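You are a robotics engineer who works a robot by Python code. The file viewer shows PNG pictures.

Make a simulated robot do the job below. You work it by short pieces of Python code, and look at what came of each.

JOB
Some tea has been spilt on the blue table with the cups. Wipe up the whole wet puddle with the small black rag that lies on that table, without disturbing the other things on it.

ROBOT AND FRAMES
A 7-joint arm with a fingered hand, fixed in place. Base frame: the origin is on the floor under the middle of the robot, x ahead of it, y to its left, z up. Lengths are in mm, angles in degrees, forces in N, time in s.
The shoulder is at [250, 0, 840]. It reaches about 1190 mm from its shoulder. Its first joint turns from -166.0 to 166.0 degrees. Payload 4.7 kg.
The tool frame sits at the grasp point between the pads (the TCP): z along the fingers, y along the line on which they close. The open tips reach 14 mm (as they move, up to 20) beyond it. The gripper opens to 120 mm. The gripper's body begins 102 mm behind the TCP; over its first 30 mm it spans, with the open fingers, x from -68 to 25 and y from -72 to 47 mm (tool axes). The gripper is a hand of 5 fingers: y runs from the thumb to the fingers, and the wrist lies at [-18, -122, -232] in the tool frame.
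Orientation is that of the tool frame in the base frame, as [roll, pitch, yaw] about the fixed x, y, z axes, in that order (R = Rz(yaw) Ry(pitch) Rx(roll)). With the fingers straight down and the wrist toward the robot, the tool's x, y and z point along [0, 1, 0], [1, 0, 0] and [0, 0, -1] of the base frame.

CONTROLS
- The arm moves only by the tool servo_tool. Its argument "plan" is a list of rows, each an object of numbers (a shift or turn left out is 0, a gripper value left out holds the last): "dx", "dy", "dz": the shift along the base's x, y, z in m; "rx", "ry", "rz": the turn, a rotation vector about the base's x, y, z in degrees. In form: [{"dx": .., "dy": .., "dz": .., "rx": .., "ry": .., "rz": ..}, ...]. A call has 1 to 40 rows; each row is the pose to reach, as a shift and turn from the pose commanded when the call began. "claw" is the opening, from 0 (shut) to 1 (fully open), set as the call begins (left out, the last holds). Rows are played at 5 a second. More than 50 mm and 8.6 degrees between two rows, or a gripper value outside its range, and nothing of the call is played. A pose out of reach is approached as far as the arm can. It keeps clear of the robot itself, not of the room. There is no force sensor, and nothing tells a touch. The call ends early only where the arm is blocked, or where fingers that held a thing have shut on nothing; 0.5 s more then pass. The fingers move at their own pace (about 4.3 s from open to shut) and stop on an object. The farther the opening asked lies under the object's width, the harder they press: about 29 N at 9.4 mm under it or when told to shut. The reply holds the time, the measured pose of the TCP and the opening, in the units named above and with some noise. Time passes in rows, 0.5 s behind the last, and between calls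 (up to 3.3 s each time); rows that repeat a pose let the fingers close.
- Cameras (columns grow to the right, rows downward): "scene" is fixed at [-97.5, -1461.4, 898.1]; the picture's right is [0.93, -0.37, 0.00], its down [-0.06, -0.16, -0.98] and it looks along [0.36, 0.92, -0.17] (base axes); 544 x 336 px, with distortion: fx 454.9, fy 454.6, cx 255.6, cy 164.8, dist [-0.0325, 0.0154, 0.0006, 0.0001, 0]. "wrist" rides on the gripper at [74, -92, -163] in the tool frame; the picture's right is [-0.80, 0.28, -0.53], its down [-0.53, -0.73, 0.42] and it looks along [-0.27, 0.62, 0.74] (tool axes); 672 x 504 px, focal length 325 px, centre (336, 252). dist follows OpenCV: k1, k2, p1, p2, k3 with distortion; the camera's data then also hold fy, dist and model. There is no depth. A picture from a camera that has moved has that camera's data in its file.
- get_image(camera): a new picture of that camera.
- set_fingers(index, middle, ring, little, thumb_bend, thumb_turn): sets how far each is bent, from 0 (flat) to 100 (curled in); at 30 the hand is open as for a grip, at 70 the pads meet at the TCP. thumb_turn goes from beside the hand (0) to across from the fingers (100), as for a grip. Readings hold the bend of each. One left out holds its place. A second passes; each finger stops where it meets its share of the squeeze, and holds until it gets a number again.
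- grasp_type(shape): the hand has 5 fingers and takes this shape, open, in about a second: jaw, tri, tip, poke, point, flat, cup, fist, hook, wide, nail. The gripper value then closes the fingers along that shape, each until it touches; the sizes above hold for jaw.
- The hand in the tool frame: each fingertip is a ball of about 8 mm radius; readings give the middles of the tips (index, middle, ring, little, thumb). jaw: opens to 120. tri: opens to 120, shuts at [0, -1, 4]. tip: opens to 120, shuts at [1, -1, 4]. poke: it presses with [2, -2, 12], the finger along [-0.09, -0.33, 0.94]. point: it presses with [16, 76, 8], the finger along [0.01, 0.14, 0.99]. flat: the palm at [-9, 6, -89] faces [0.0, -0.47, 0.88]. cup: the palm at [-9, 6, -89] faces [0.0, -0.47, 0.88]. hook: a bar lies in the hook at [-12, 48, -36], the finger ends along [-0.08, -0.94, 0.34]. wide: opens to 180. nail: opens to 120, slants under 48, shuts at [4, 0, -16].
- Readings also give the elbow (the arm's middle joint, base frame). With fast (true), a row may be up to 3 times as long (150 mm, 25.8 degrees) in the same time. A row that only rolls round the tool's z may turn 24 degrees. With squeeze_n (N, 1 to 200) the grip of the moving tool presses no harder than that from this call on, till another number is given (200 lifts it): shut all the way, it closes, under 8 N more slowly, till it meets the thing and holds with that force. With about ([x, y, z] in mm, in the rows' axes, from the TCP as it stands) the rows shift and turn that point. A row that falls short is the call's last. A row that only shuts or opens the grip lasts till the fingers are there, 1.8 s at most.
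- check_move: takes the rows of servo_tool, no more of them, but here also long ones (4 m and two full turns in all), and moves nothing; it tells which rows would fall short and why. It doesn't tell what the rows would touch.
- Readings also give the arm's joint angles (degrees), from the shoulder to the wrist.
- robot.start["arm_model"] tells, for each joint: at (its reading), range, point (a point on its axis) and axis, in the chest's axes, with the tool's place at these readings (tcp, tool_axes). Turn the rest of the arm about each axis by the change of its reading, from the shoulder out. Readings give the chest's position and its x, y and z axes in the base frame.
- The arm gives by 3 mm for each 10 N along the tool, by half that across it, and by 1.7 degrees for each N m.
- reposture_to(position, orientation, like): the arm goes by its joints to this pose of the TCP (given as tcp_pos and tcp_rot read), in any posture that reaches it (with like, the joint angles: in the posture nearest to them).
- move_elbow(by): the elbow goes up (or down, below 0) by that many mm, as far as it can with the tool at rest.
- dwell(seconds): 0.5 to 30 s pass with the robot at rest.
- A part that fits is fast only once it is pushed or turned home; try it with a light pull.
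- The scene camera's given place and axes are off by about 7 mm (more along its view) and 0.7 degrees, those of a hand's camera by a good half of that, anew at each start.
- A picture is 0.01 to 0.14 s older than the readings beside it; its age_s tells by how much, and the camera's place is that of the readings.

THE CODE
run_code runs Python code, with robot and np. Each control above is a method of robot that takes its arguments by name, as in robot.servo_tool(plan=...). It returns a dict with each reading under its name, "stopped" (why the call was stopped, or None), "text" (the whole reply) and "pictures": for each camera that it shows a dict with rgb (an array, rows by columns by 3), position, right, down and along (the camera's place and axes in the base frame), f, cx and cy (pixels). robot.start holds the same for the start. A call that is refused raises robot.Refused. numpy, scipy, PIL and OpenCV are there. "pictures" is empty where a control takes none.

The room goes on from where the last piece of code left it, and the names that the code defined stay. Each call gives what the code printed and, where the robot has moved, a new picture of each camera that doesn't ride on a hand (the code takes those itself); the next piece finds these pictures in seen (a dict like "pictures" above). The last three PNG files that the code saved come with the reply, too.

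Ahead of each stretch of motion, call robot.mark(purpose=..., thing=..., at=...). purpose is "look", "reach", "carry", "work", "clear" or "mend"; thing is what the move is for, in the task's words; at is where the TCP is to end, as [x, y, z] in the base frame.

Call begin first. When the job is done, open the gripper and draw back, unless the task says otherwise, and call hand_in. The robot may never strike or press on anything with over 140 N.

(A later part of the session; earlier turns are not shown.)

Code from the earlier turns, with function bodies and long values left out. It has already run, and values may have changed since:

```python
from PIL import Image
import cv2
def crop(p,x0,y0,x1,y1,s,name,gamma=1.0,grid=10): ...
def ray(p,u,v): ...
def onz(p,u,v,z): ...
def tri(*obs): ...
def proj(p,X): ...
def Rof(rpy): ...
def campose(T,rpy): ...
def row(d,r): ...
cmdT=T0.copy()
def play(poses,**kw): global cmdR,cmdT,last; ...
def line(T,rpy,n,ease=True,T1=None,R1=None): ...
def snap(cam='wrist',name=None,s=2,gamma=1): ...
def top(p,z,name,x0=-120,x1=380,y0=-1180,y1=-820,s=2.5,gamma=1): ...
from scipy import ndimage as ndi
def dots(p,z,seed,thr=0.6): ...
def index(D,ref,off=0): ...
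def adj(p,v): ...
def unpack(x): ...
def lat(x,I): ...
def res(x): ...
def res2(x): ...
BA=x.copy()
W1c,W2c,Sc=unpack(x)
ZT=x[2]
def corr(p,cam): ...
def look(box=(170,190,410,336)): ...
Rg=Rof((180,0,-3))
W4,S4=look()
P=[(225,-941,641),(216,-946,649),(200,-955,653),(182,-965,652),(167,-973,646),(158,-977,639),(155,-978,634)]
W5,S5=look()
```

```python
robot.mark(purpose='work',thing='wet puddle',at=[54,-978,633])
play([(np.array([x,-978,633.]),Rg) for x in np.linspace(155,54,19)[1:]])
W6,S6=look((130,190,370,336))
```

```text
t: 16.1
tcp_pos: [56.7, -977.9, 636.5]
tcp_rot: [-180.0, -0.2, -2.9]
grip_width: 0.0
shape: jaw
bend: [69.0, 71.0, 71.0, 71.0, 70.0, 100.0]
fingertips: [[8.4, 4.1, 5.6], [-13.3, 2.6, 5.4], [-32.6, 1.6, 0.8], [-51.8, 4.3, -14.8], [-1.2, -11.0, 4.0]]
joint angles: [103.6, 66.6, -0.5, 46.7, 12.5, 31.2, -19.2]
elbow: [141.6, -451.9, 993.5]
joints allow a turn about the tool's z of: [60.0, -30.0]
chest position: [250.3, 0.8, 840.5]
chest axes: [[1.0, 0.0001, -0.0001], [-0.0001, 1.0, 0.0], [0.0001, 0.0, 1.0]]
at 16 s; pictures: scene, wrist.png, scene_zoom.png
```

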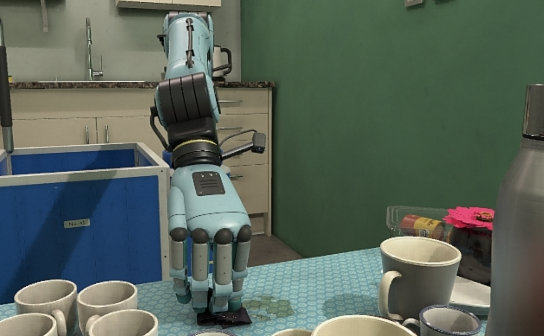

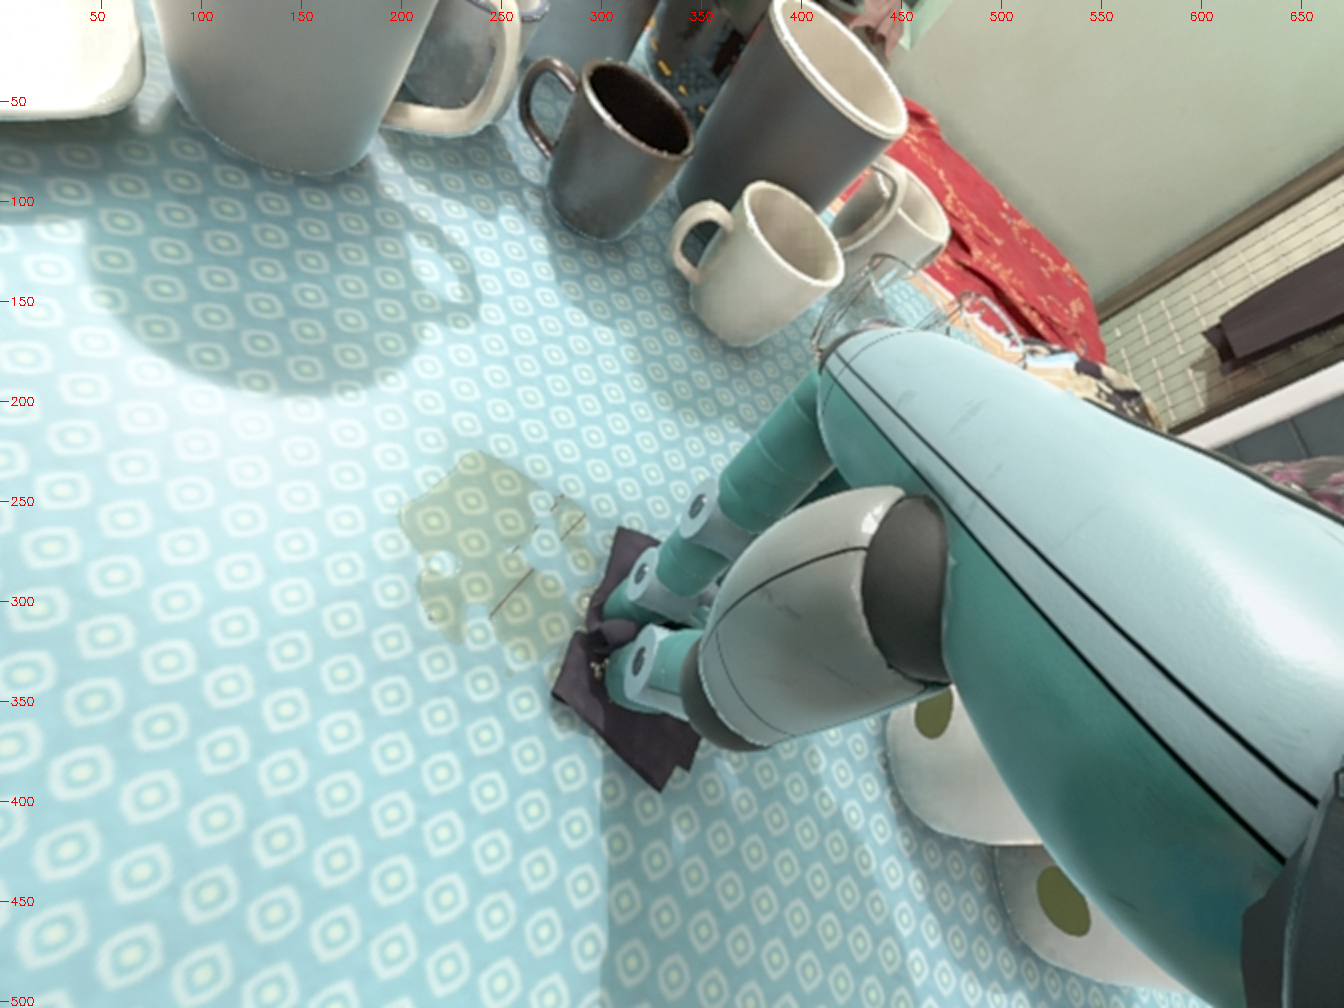

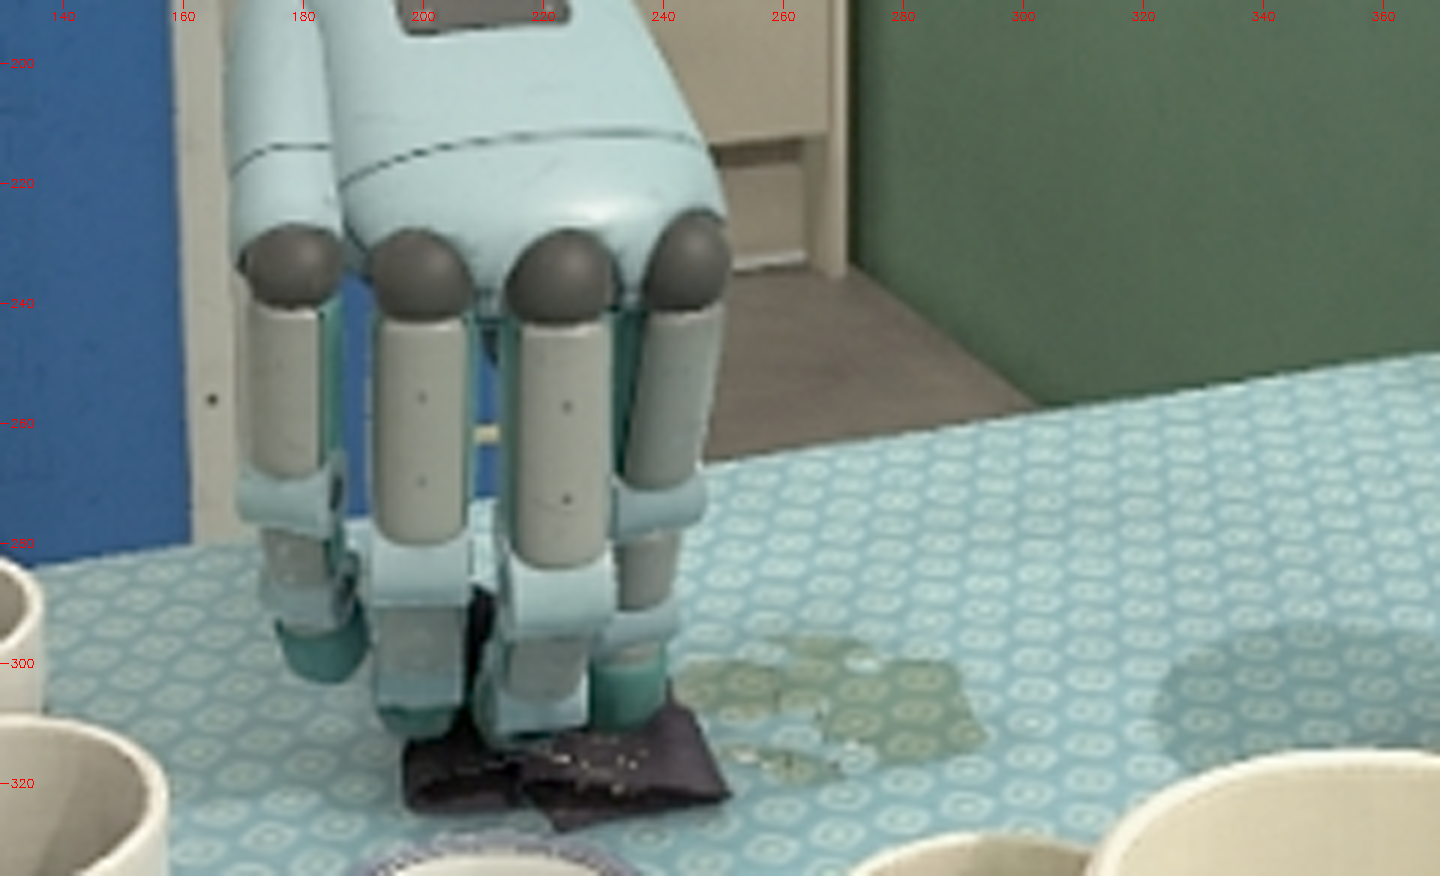

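```python
top(W6,ZT,'a.png',x0=-100,x1=220,y0=-1120,y1=-880,s=4)
top(S6,ZT,'b.png',x0=-100,x1=220,y0=-1120,y1=-880,s=4)
crop(W6,260,240,380,410,6,'c.png',0.55)
```

```text
at 16 s; pictures: a.png, b.png, c.png
```

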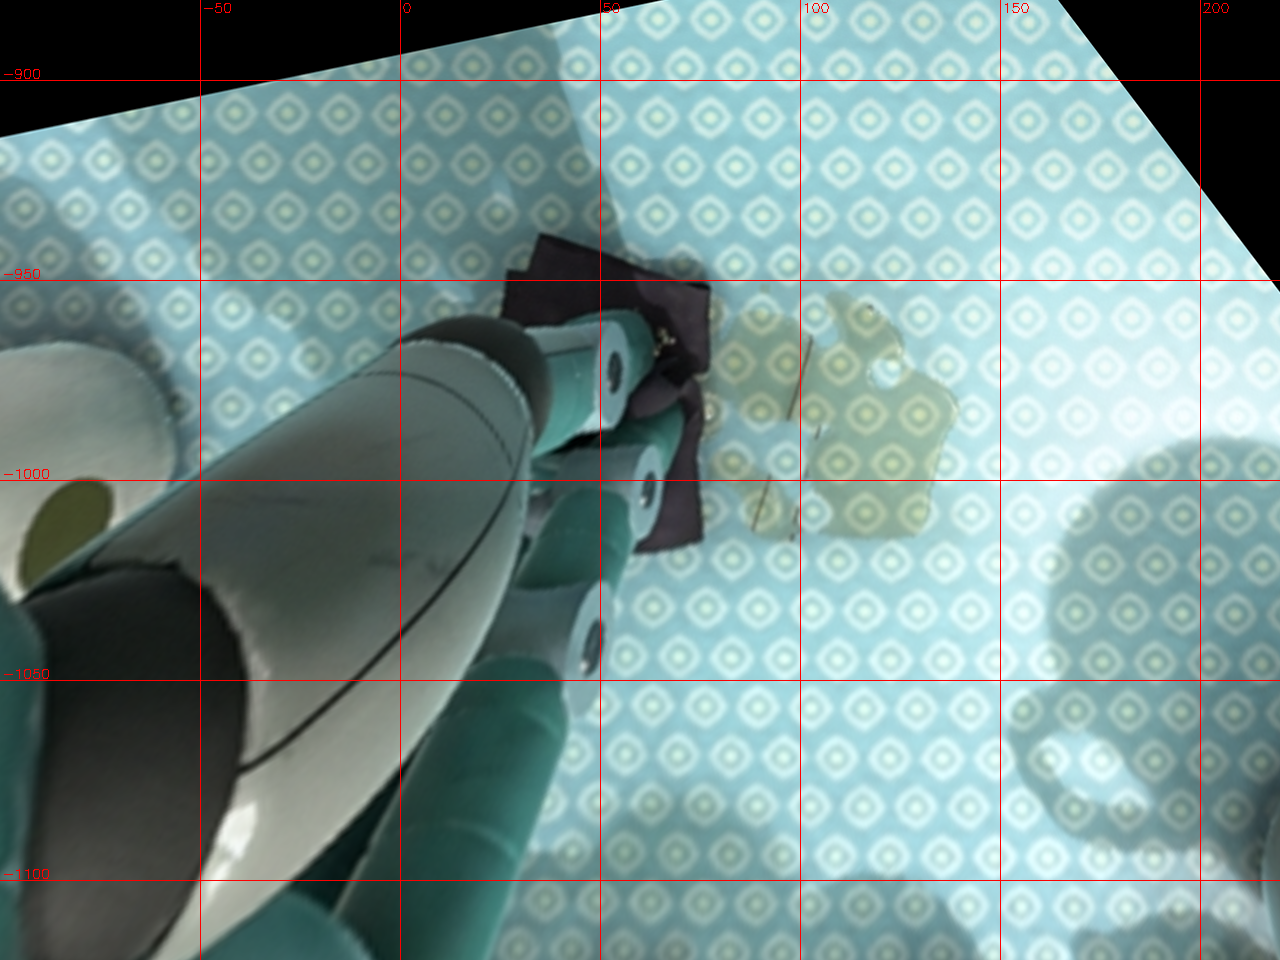

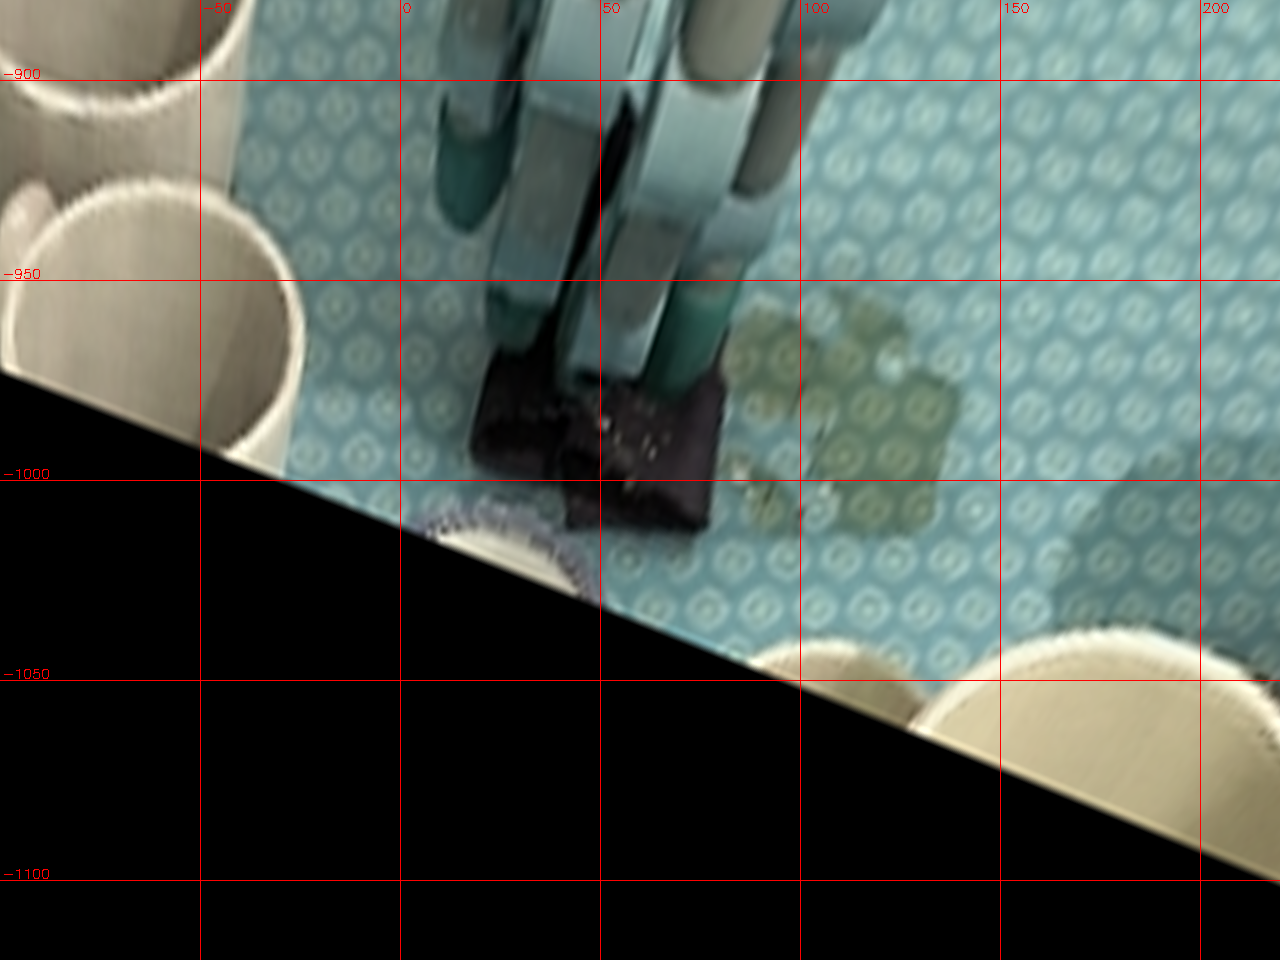

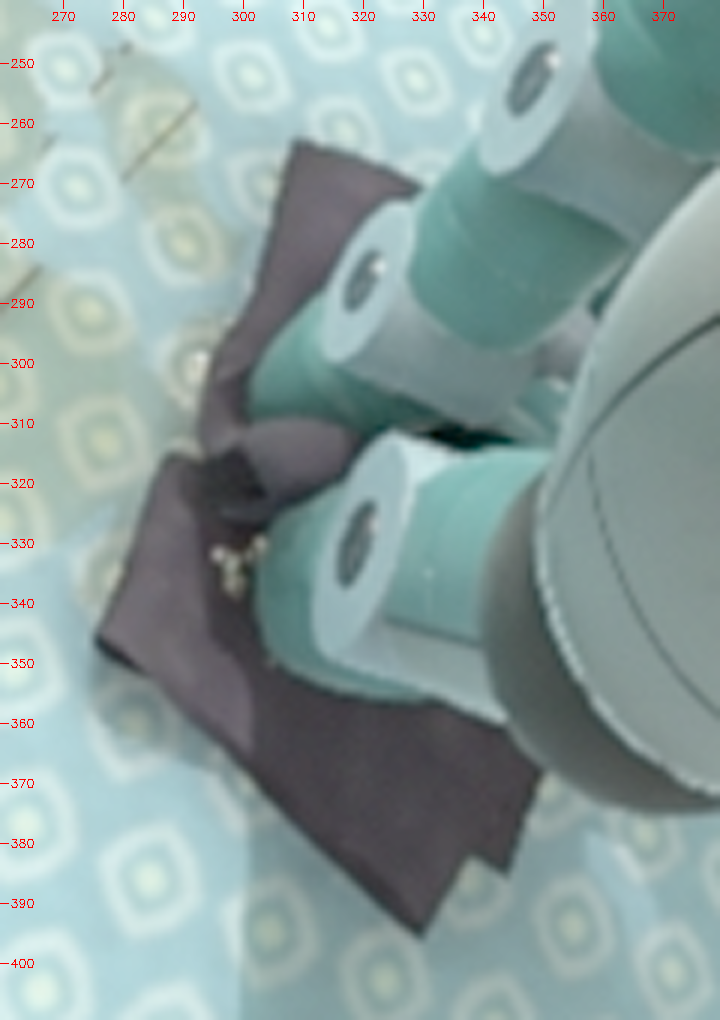

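```python
from scipy.interpolate import PchipInterpolator
def path(pts,step):
    pts=np.array(pts,float);d=np.r_[0,np.cumsum(np.linalg.norm(np.diff(pts,axis=0),axis=1))]
    f=PchipInterpolator(d,pts);n=int(np.ceil(d[-1]/step))
    return [(f(s),Rg) for s in np.linspace(0,d[-1],n+1)[1:]]
robot.mark(purpose='work',thing='wet puddle',at=[162,-993,633])
play(path([cmdT,(58,-988,632.5),(72,-994,632.5),(120,-994,632.5),(162,-993,633)],6))
W7,S7=look((130,190,370,336))
```

```text
t: 20.7
tcp_pos: [161.4, -993.8, 635.7]
tcp_rot: [179.9, -0.1, -2.9]
grip_width: 0.0
shape: jaw
bend: [69.0, 71.0, 71.0, 71.0, 70.0, 100.0]
fingertips: [[8.4, 4.1, 5.6], [-13.3, 2.6, 5.4], [-32.6, 1.6, 0.8], [-51.8, 4.3, -14.8], [-1.2, -11.0, 4.0]]
joint angles: [96.6, 65.6, 0.4, 47.5, 4.4, 29.6, -6.7]
elbow: [198.2, -455.8, 1002.7]
joints allow a turn about the tool's z of: [60.0, -40.0]
chest position: [250.2, 0.7, 840.5]
chest axes: [[1.0, 0.0, 0.0], [0.0, 1.0, 0.0001], [0.0, -0.0001, 1.0]]
at 21 s; pictures: scene, wrist.png, scene_zoom.png
```

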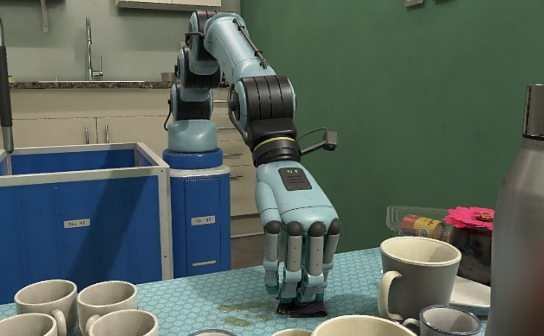

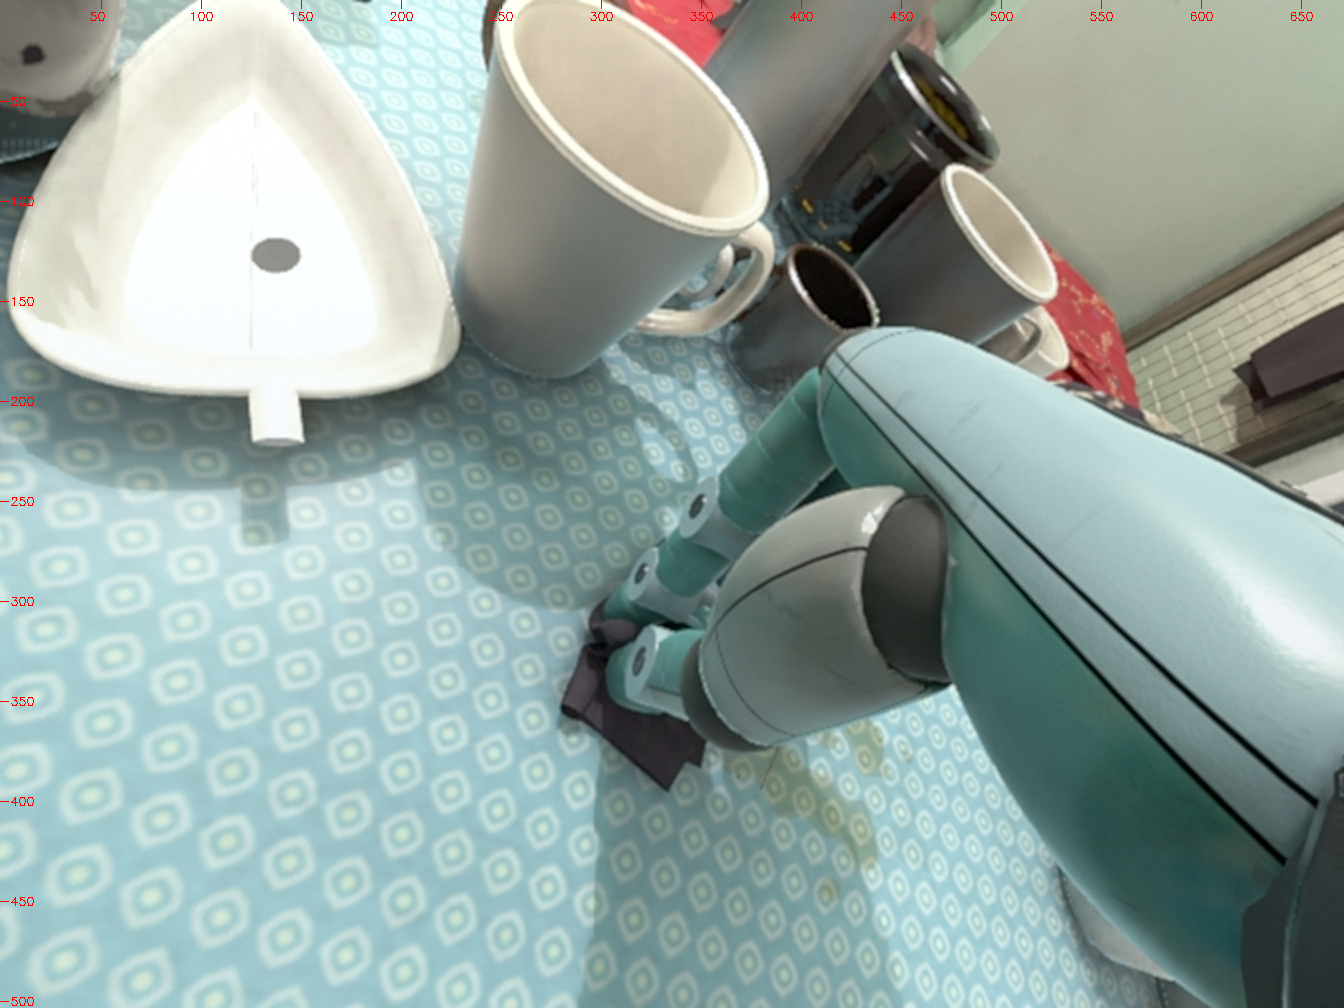

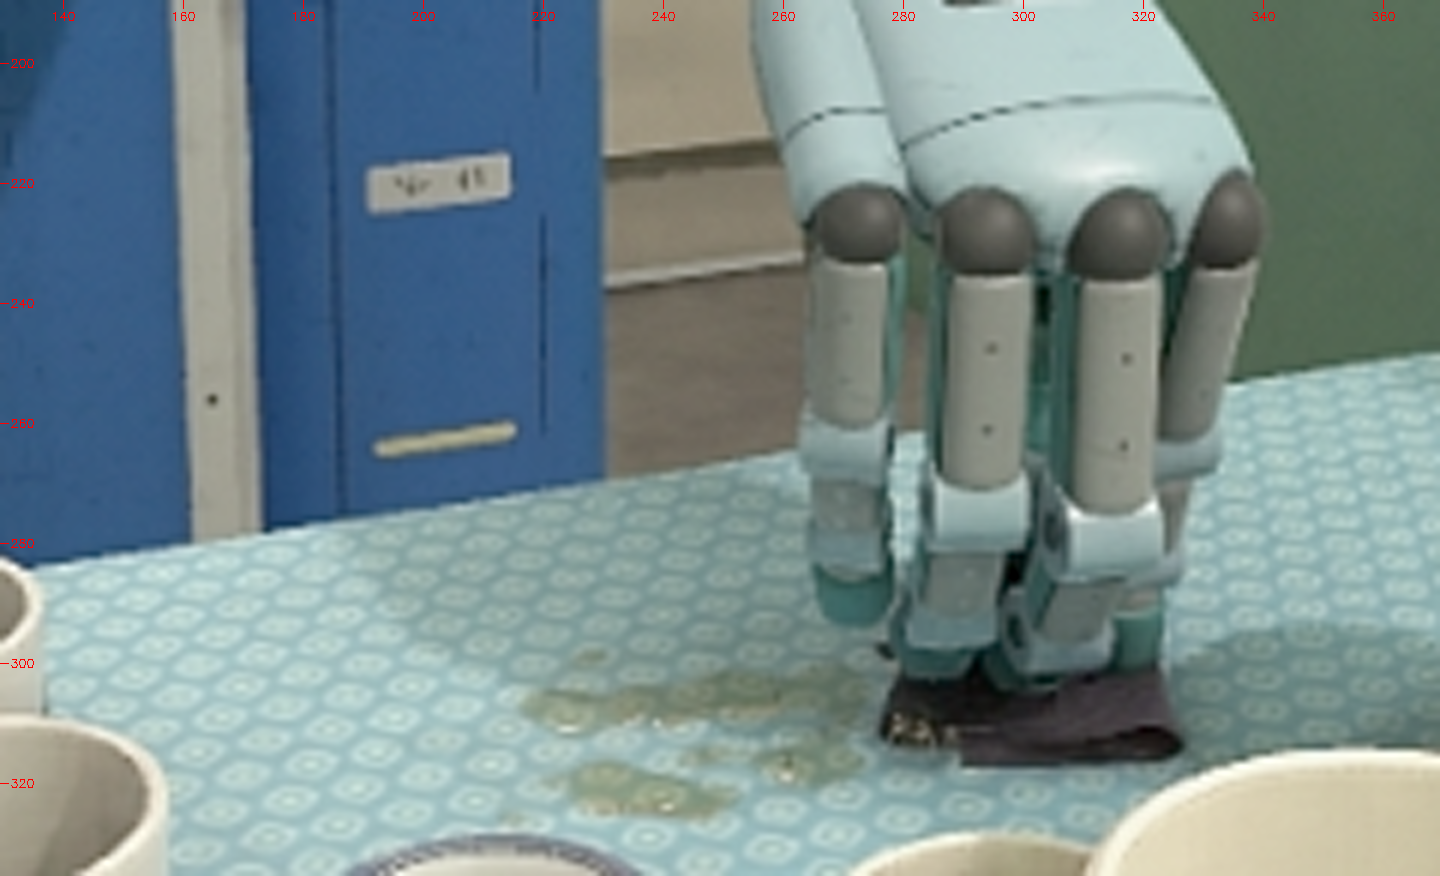

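```python
top(W7,ZT,'a.png',x0=-100,x1=220,y0=-1120,y1=-880,s=4)
top(S7,ZT,'b.png',x0=-100,x1=220,y0=-1120,y1=-880,s=4)
def strip(ps,box,s,name,gain=2.2):
    a=np.hstack([cv2.resize(np.clip(p['rgb'][box[1]:box[3],box[0]:box[2]]*gain,0,255).astype(np.uint8),None,fx=s,fy=s,interpolation=cv2.INTER_CUBIC) for p in ps])
    Image.fromarray(a).save(name)
strip([W4,W5,W6,W7],(270,255,360,400),4,'c.png')
```

```text
at 21 s; pictures: a.png, b.png, c.png
```

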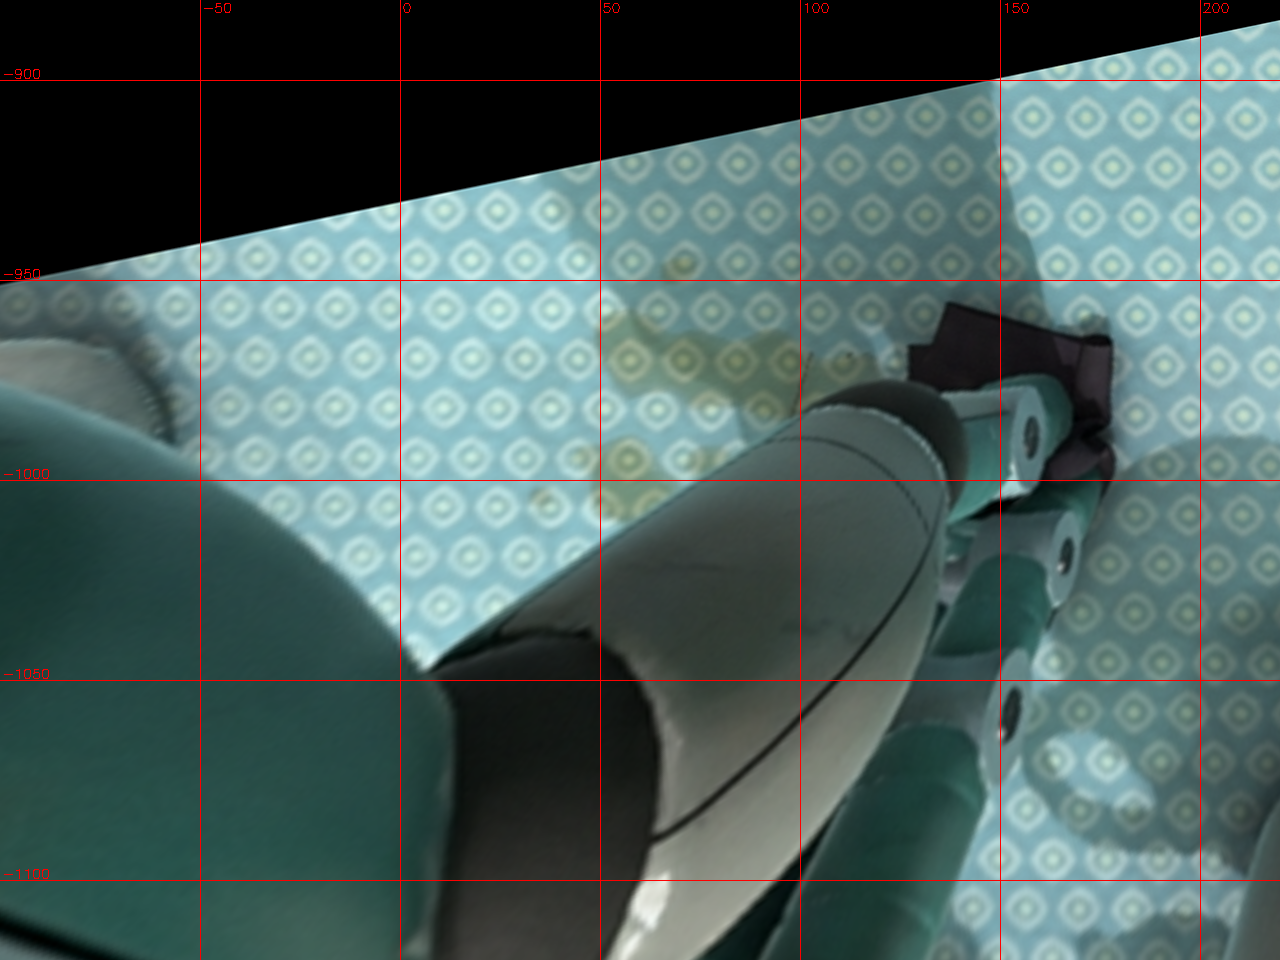

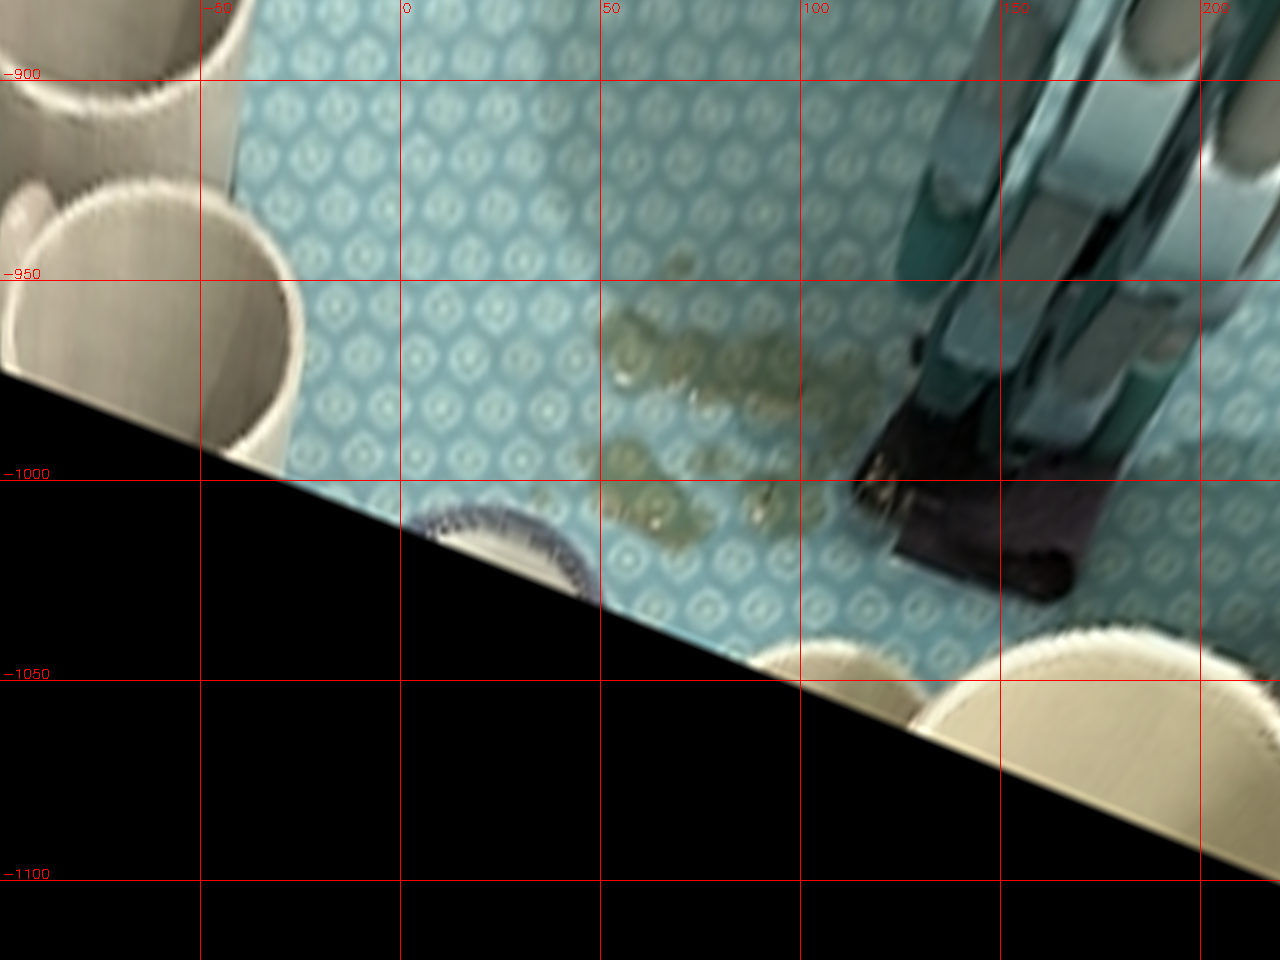

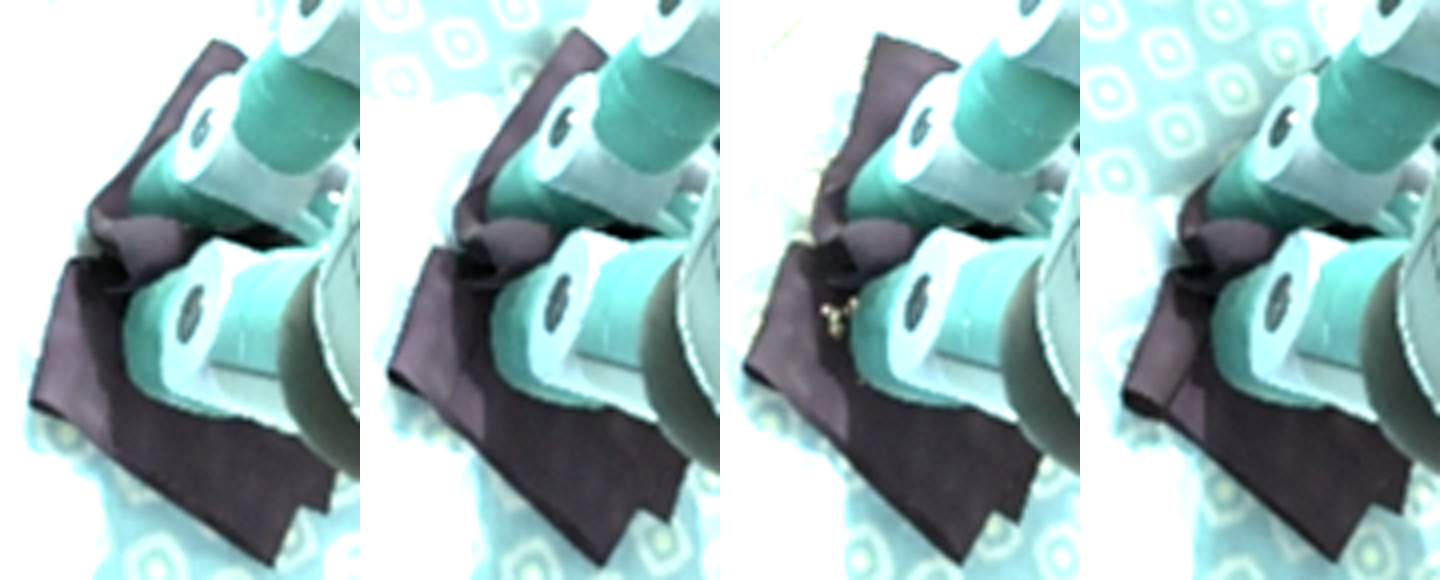

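```python
robot.mark(purpose='work',thing='wet puddle',at=[48,-985,632.5])
play(path([cmdT,(152,-979,632.5),(130,-971,632.5),(90,-966,632.5),(60,-963,632.5),(49,-972,632.5),(47,-988,632.5)],4.5))
W8,S8=look((130,190,370,336))
top(W8,ZT,'a.png',x0=-100,x1=220,y0=-1120,y1=-880,s=4)
```

```text
t: 27.5
tcp_pos: [46.5, -987.3, 635.5]
tcp_rot: [-179.8, 0.1, -2.9]
grip_width: 0.0
shape: jaw
bend: [69.0, 71.0, 71.0, 71.0, 70.0, 100.0]
fingertips: [[8.4, 4.1, 5.6], [-13.3, 2.6, 5.4], [-32.6, 1.6, 0.8], [-51.8, 4.3, -14.8], [-1.2, -11.0, 4.0]]
joint angles: [103.9, 69.0, -0.6, 41.7, 11.9, 34.0, -18.7]
elbow: [135.1, -459.8, 975.7]
joints allow a turn about the tool's z of: [60.0, -20.0]
chest position: [250.2, 0.7, 840.5]
chest axes: [[1.0, -0.0001, 0.0], [0.0001, 1.0, 0.0], [0.0, 0.0, 1.0]]
at 27 s; pictures: scene, wrist.png, scene_zoom.png, a.png
```

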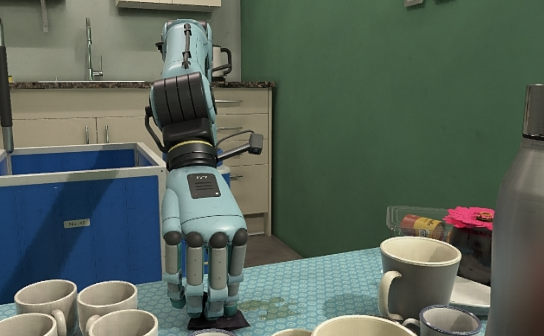

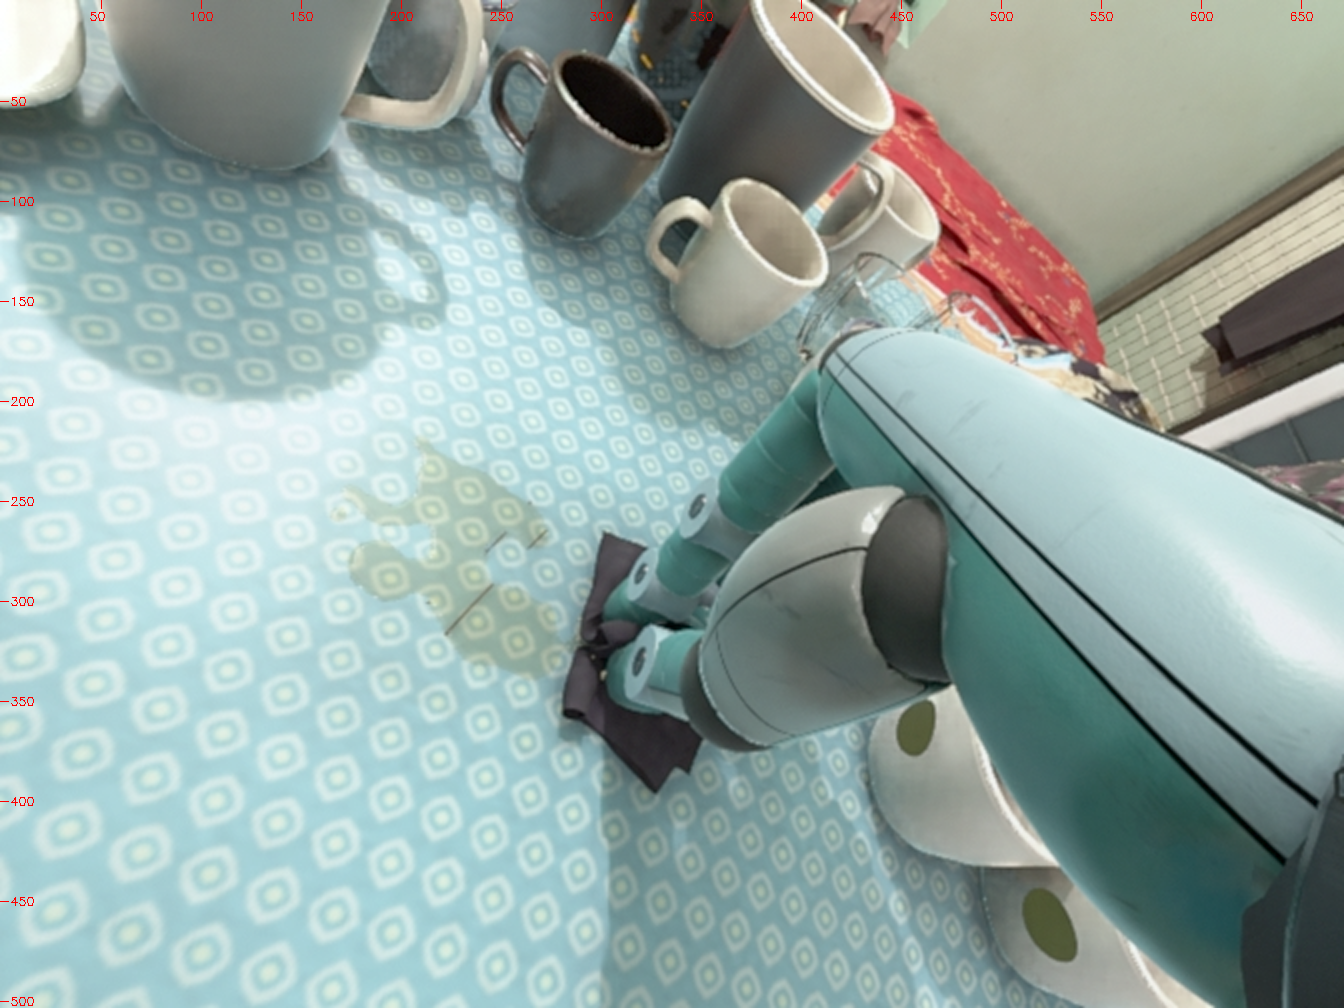

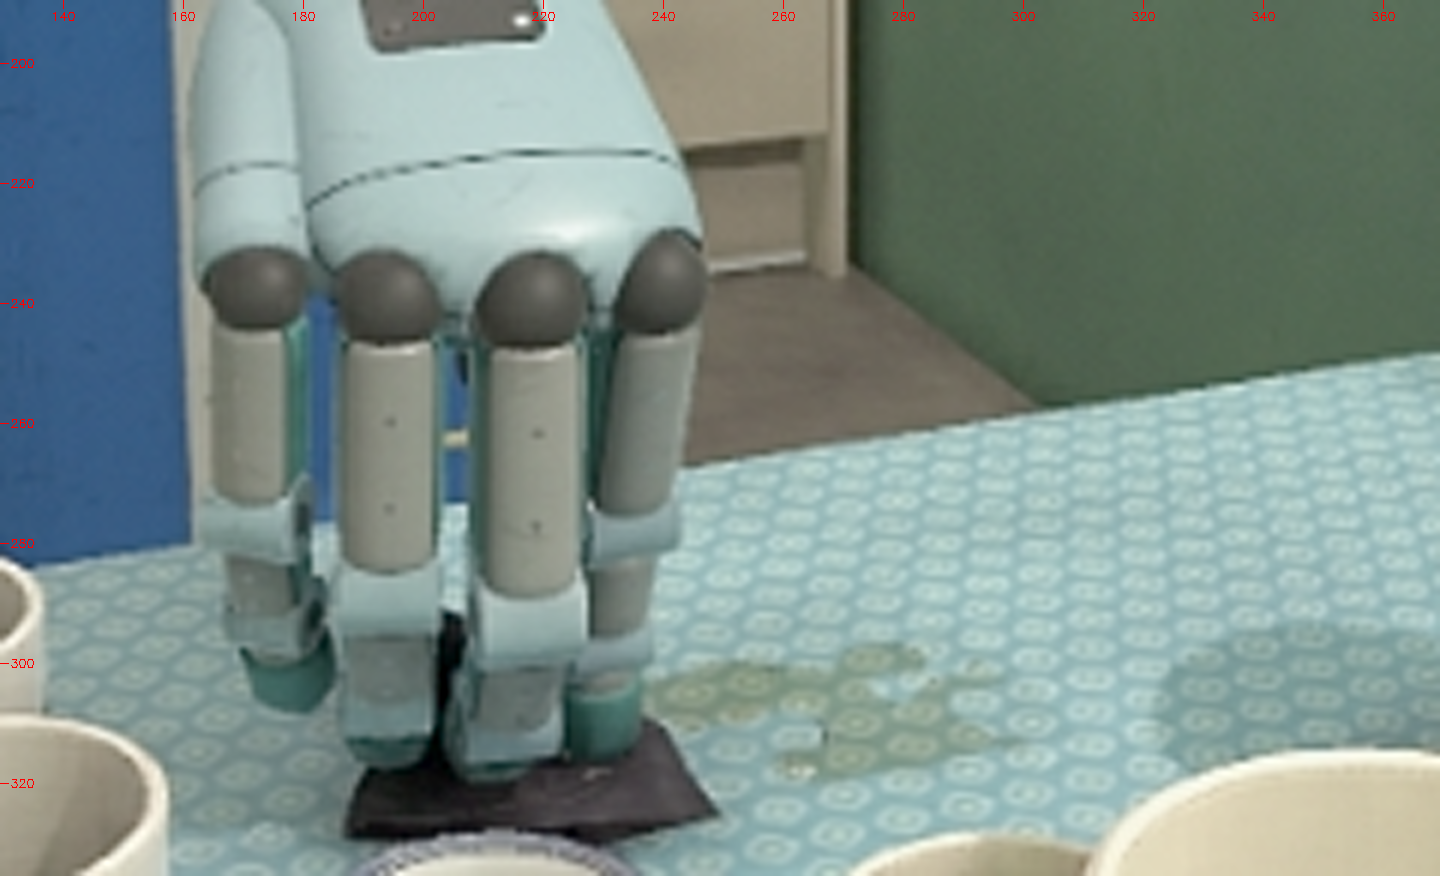

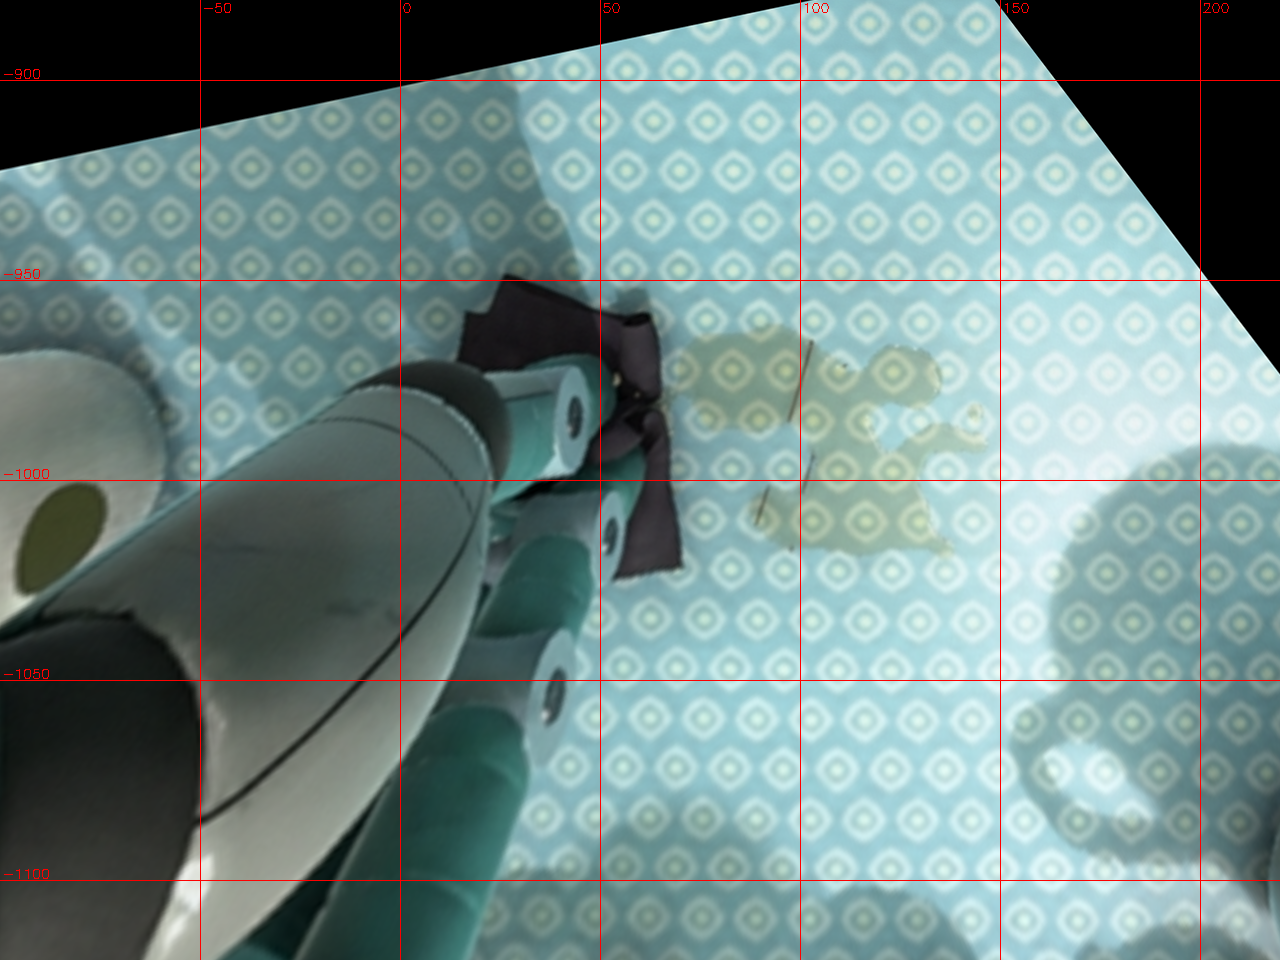

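```python
def tint(p):
    a=top(p,ZT,None,x0=0,x1=180,y0=-1050,y1=-920,s=3).astype(float)+1
    t=np.log(a[...,1]/a[...,2]);t=ndi.gaussian_filter(t,2)
    ok=a.min(2)>55
    return t,ok,a
ims=[]
for n,p in [('S0',Sc),('S5',S5),('S6',S6),('S7',S7),('S8',S8),('W5',W5),('W6',W6),('W7',W7),('W8',W8)]:
    t,ok,a=tint(p);b=np.median(t[ok]);t=t-b
    m=ok&(t>0.05)&(a[...,0]>0.75*a[...,1])
    print(n,'area',m.sum()/9,'mean',t[m].mean().round(3),'p90',np.percentile(t[m],90).round(3))
    im=cv2.applyColorMap(np.clip(t*ok/0.45*255,0,255).astype(np.uint8),cv2.COLORMAP_JET)[...,::-1].copy();cv2.putText(im,n,(5,20),0,0.7,(255,255,255),2);ims.append(im)
Image.fromarray(np.vstack([np.hstack(ims[i:i+3]) for i in (0,3,6)])).save('a.png')
```

```text
S0 area 3964.0 mean 0.256 p90 0.38
S5 area 3509.8888888888887 mean 0.224 p90 0.336
S6 area 3397.0 mean 0.126 p90 0.178
S7 area 3511.3333333333335 mean 0.13 p90 0.197
S8 area 3434.0 mean 0.115 p90 0.174
W5 area 4141.555555555556 mean 0.123 p90 0.265
W6 area 3477.0 mean 0.098 p90 0.143
W7 area 3041.4444444444443 mean 0.101 p90 0.166
W8 area 2971.222222222222 mean 0.099 p90 0.138
at 27 s; pictures: a.png
```

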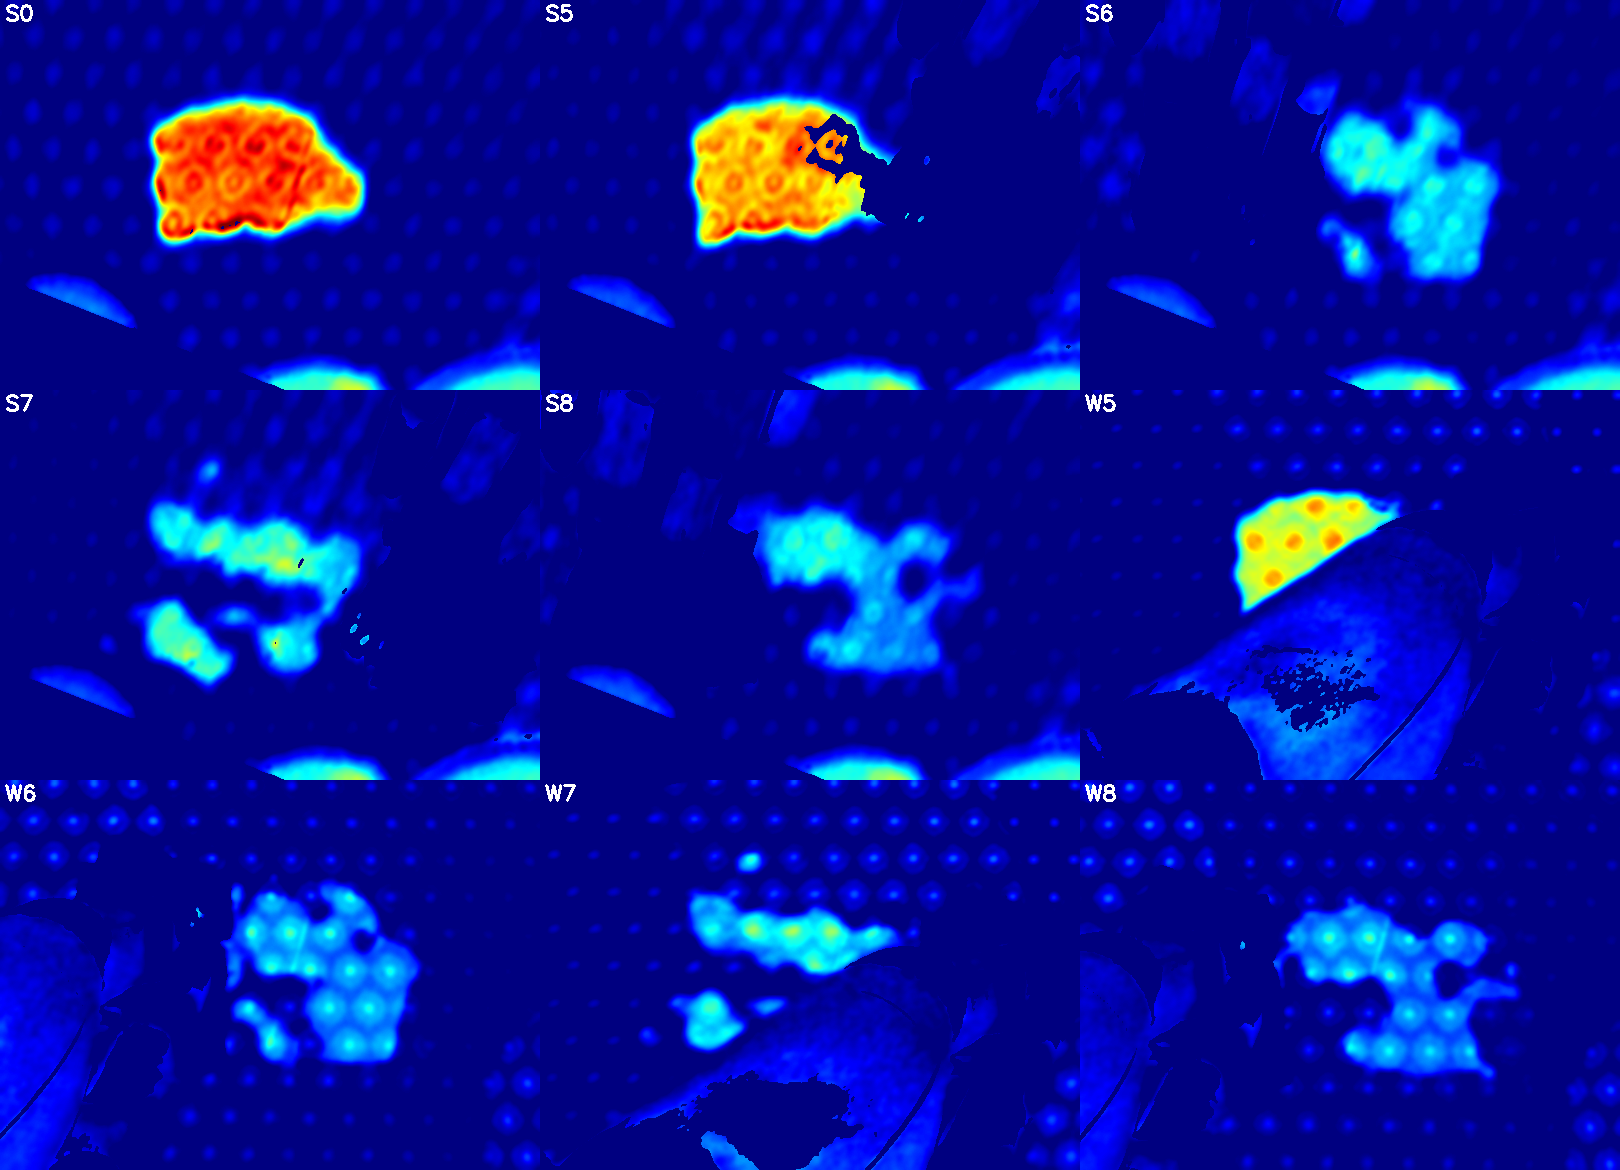

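```python
def avg(cam,n=6):
    ps=[robot.get_image(camera=cam)['pictures'][cam] for i in range(n)]
    p=dict(ps[-1]);p['rgb']=np.mean([q['rgb'] for q in ps],0).round().astype(np.uint8);return corr(p,cam)
S8b=avg('scene');W8b=avg('wrist')
def zz(p,cx,cy): 
    a=p['rgb'][cy-22:cy+14,cx-38:cx+38].astype(float)
    return cv2.resize(np.clip(a*2.5,0,255).astype(np.uint8),None,fx=10,fy=10,interpolation=cv2.INTER_CUBIC)
Image.fromarray(np.vstack([np.hstack([zz(S4,328,282),zz(S5,297,304)]),np.hstack([zz(S6,224,318),zz(S7,300,308)]),np.hstack([zz(S8,218,320),zz(S8b,218,320)])])).save('a.png')
crop(W8b,150,200,370,410,5,'b.png',0.6,20)
```

```text
at 27 s; pictures: a.png, b.png
```

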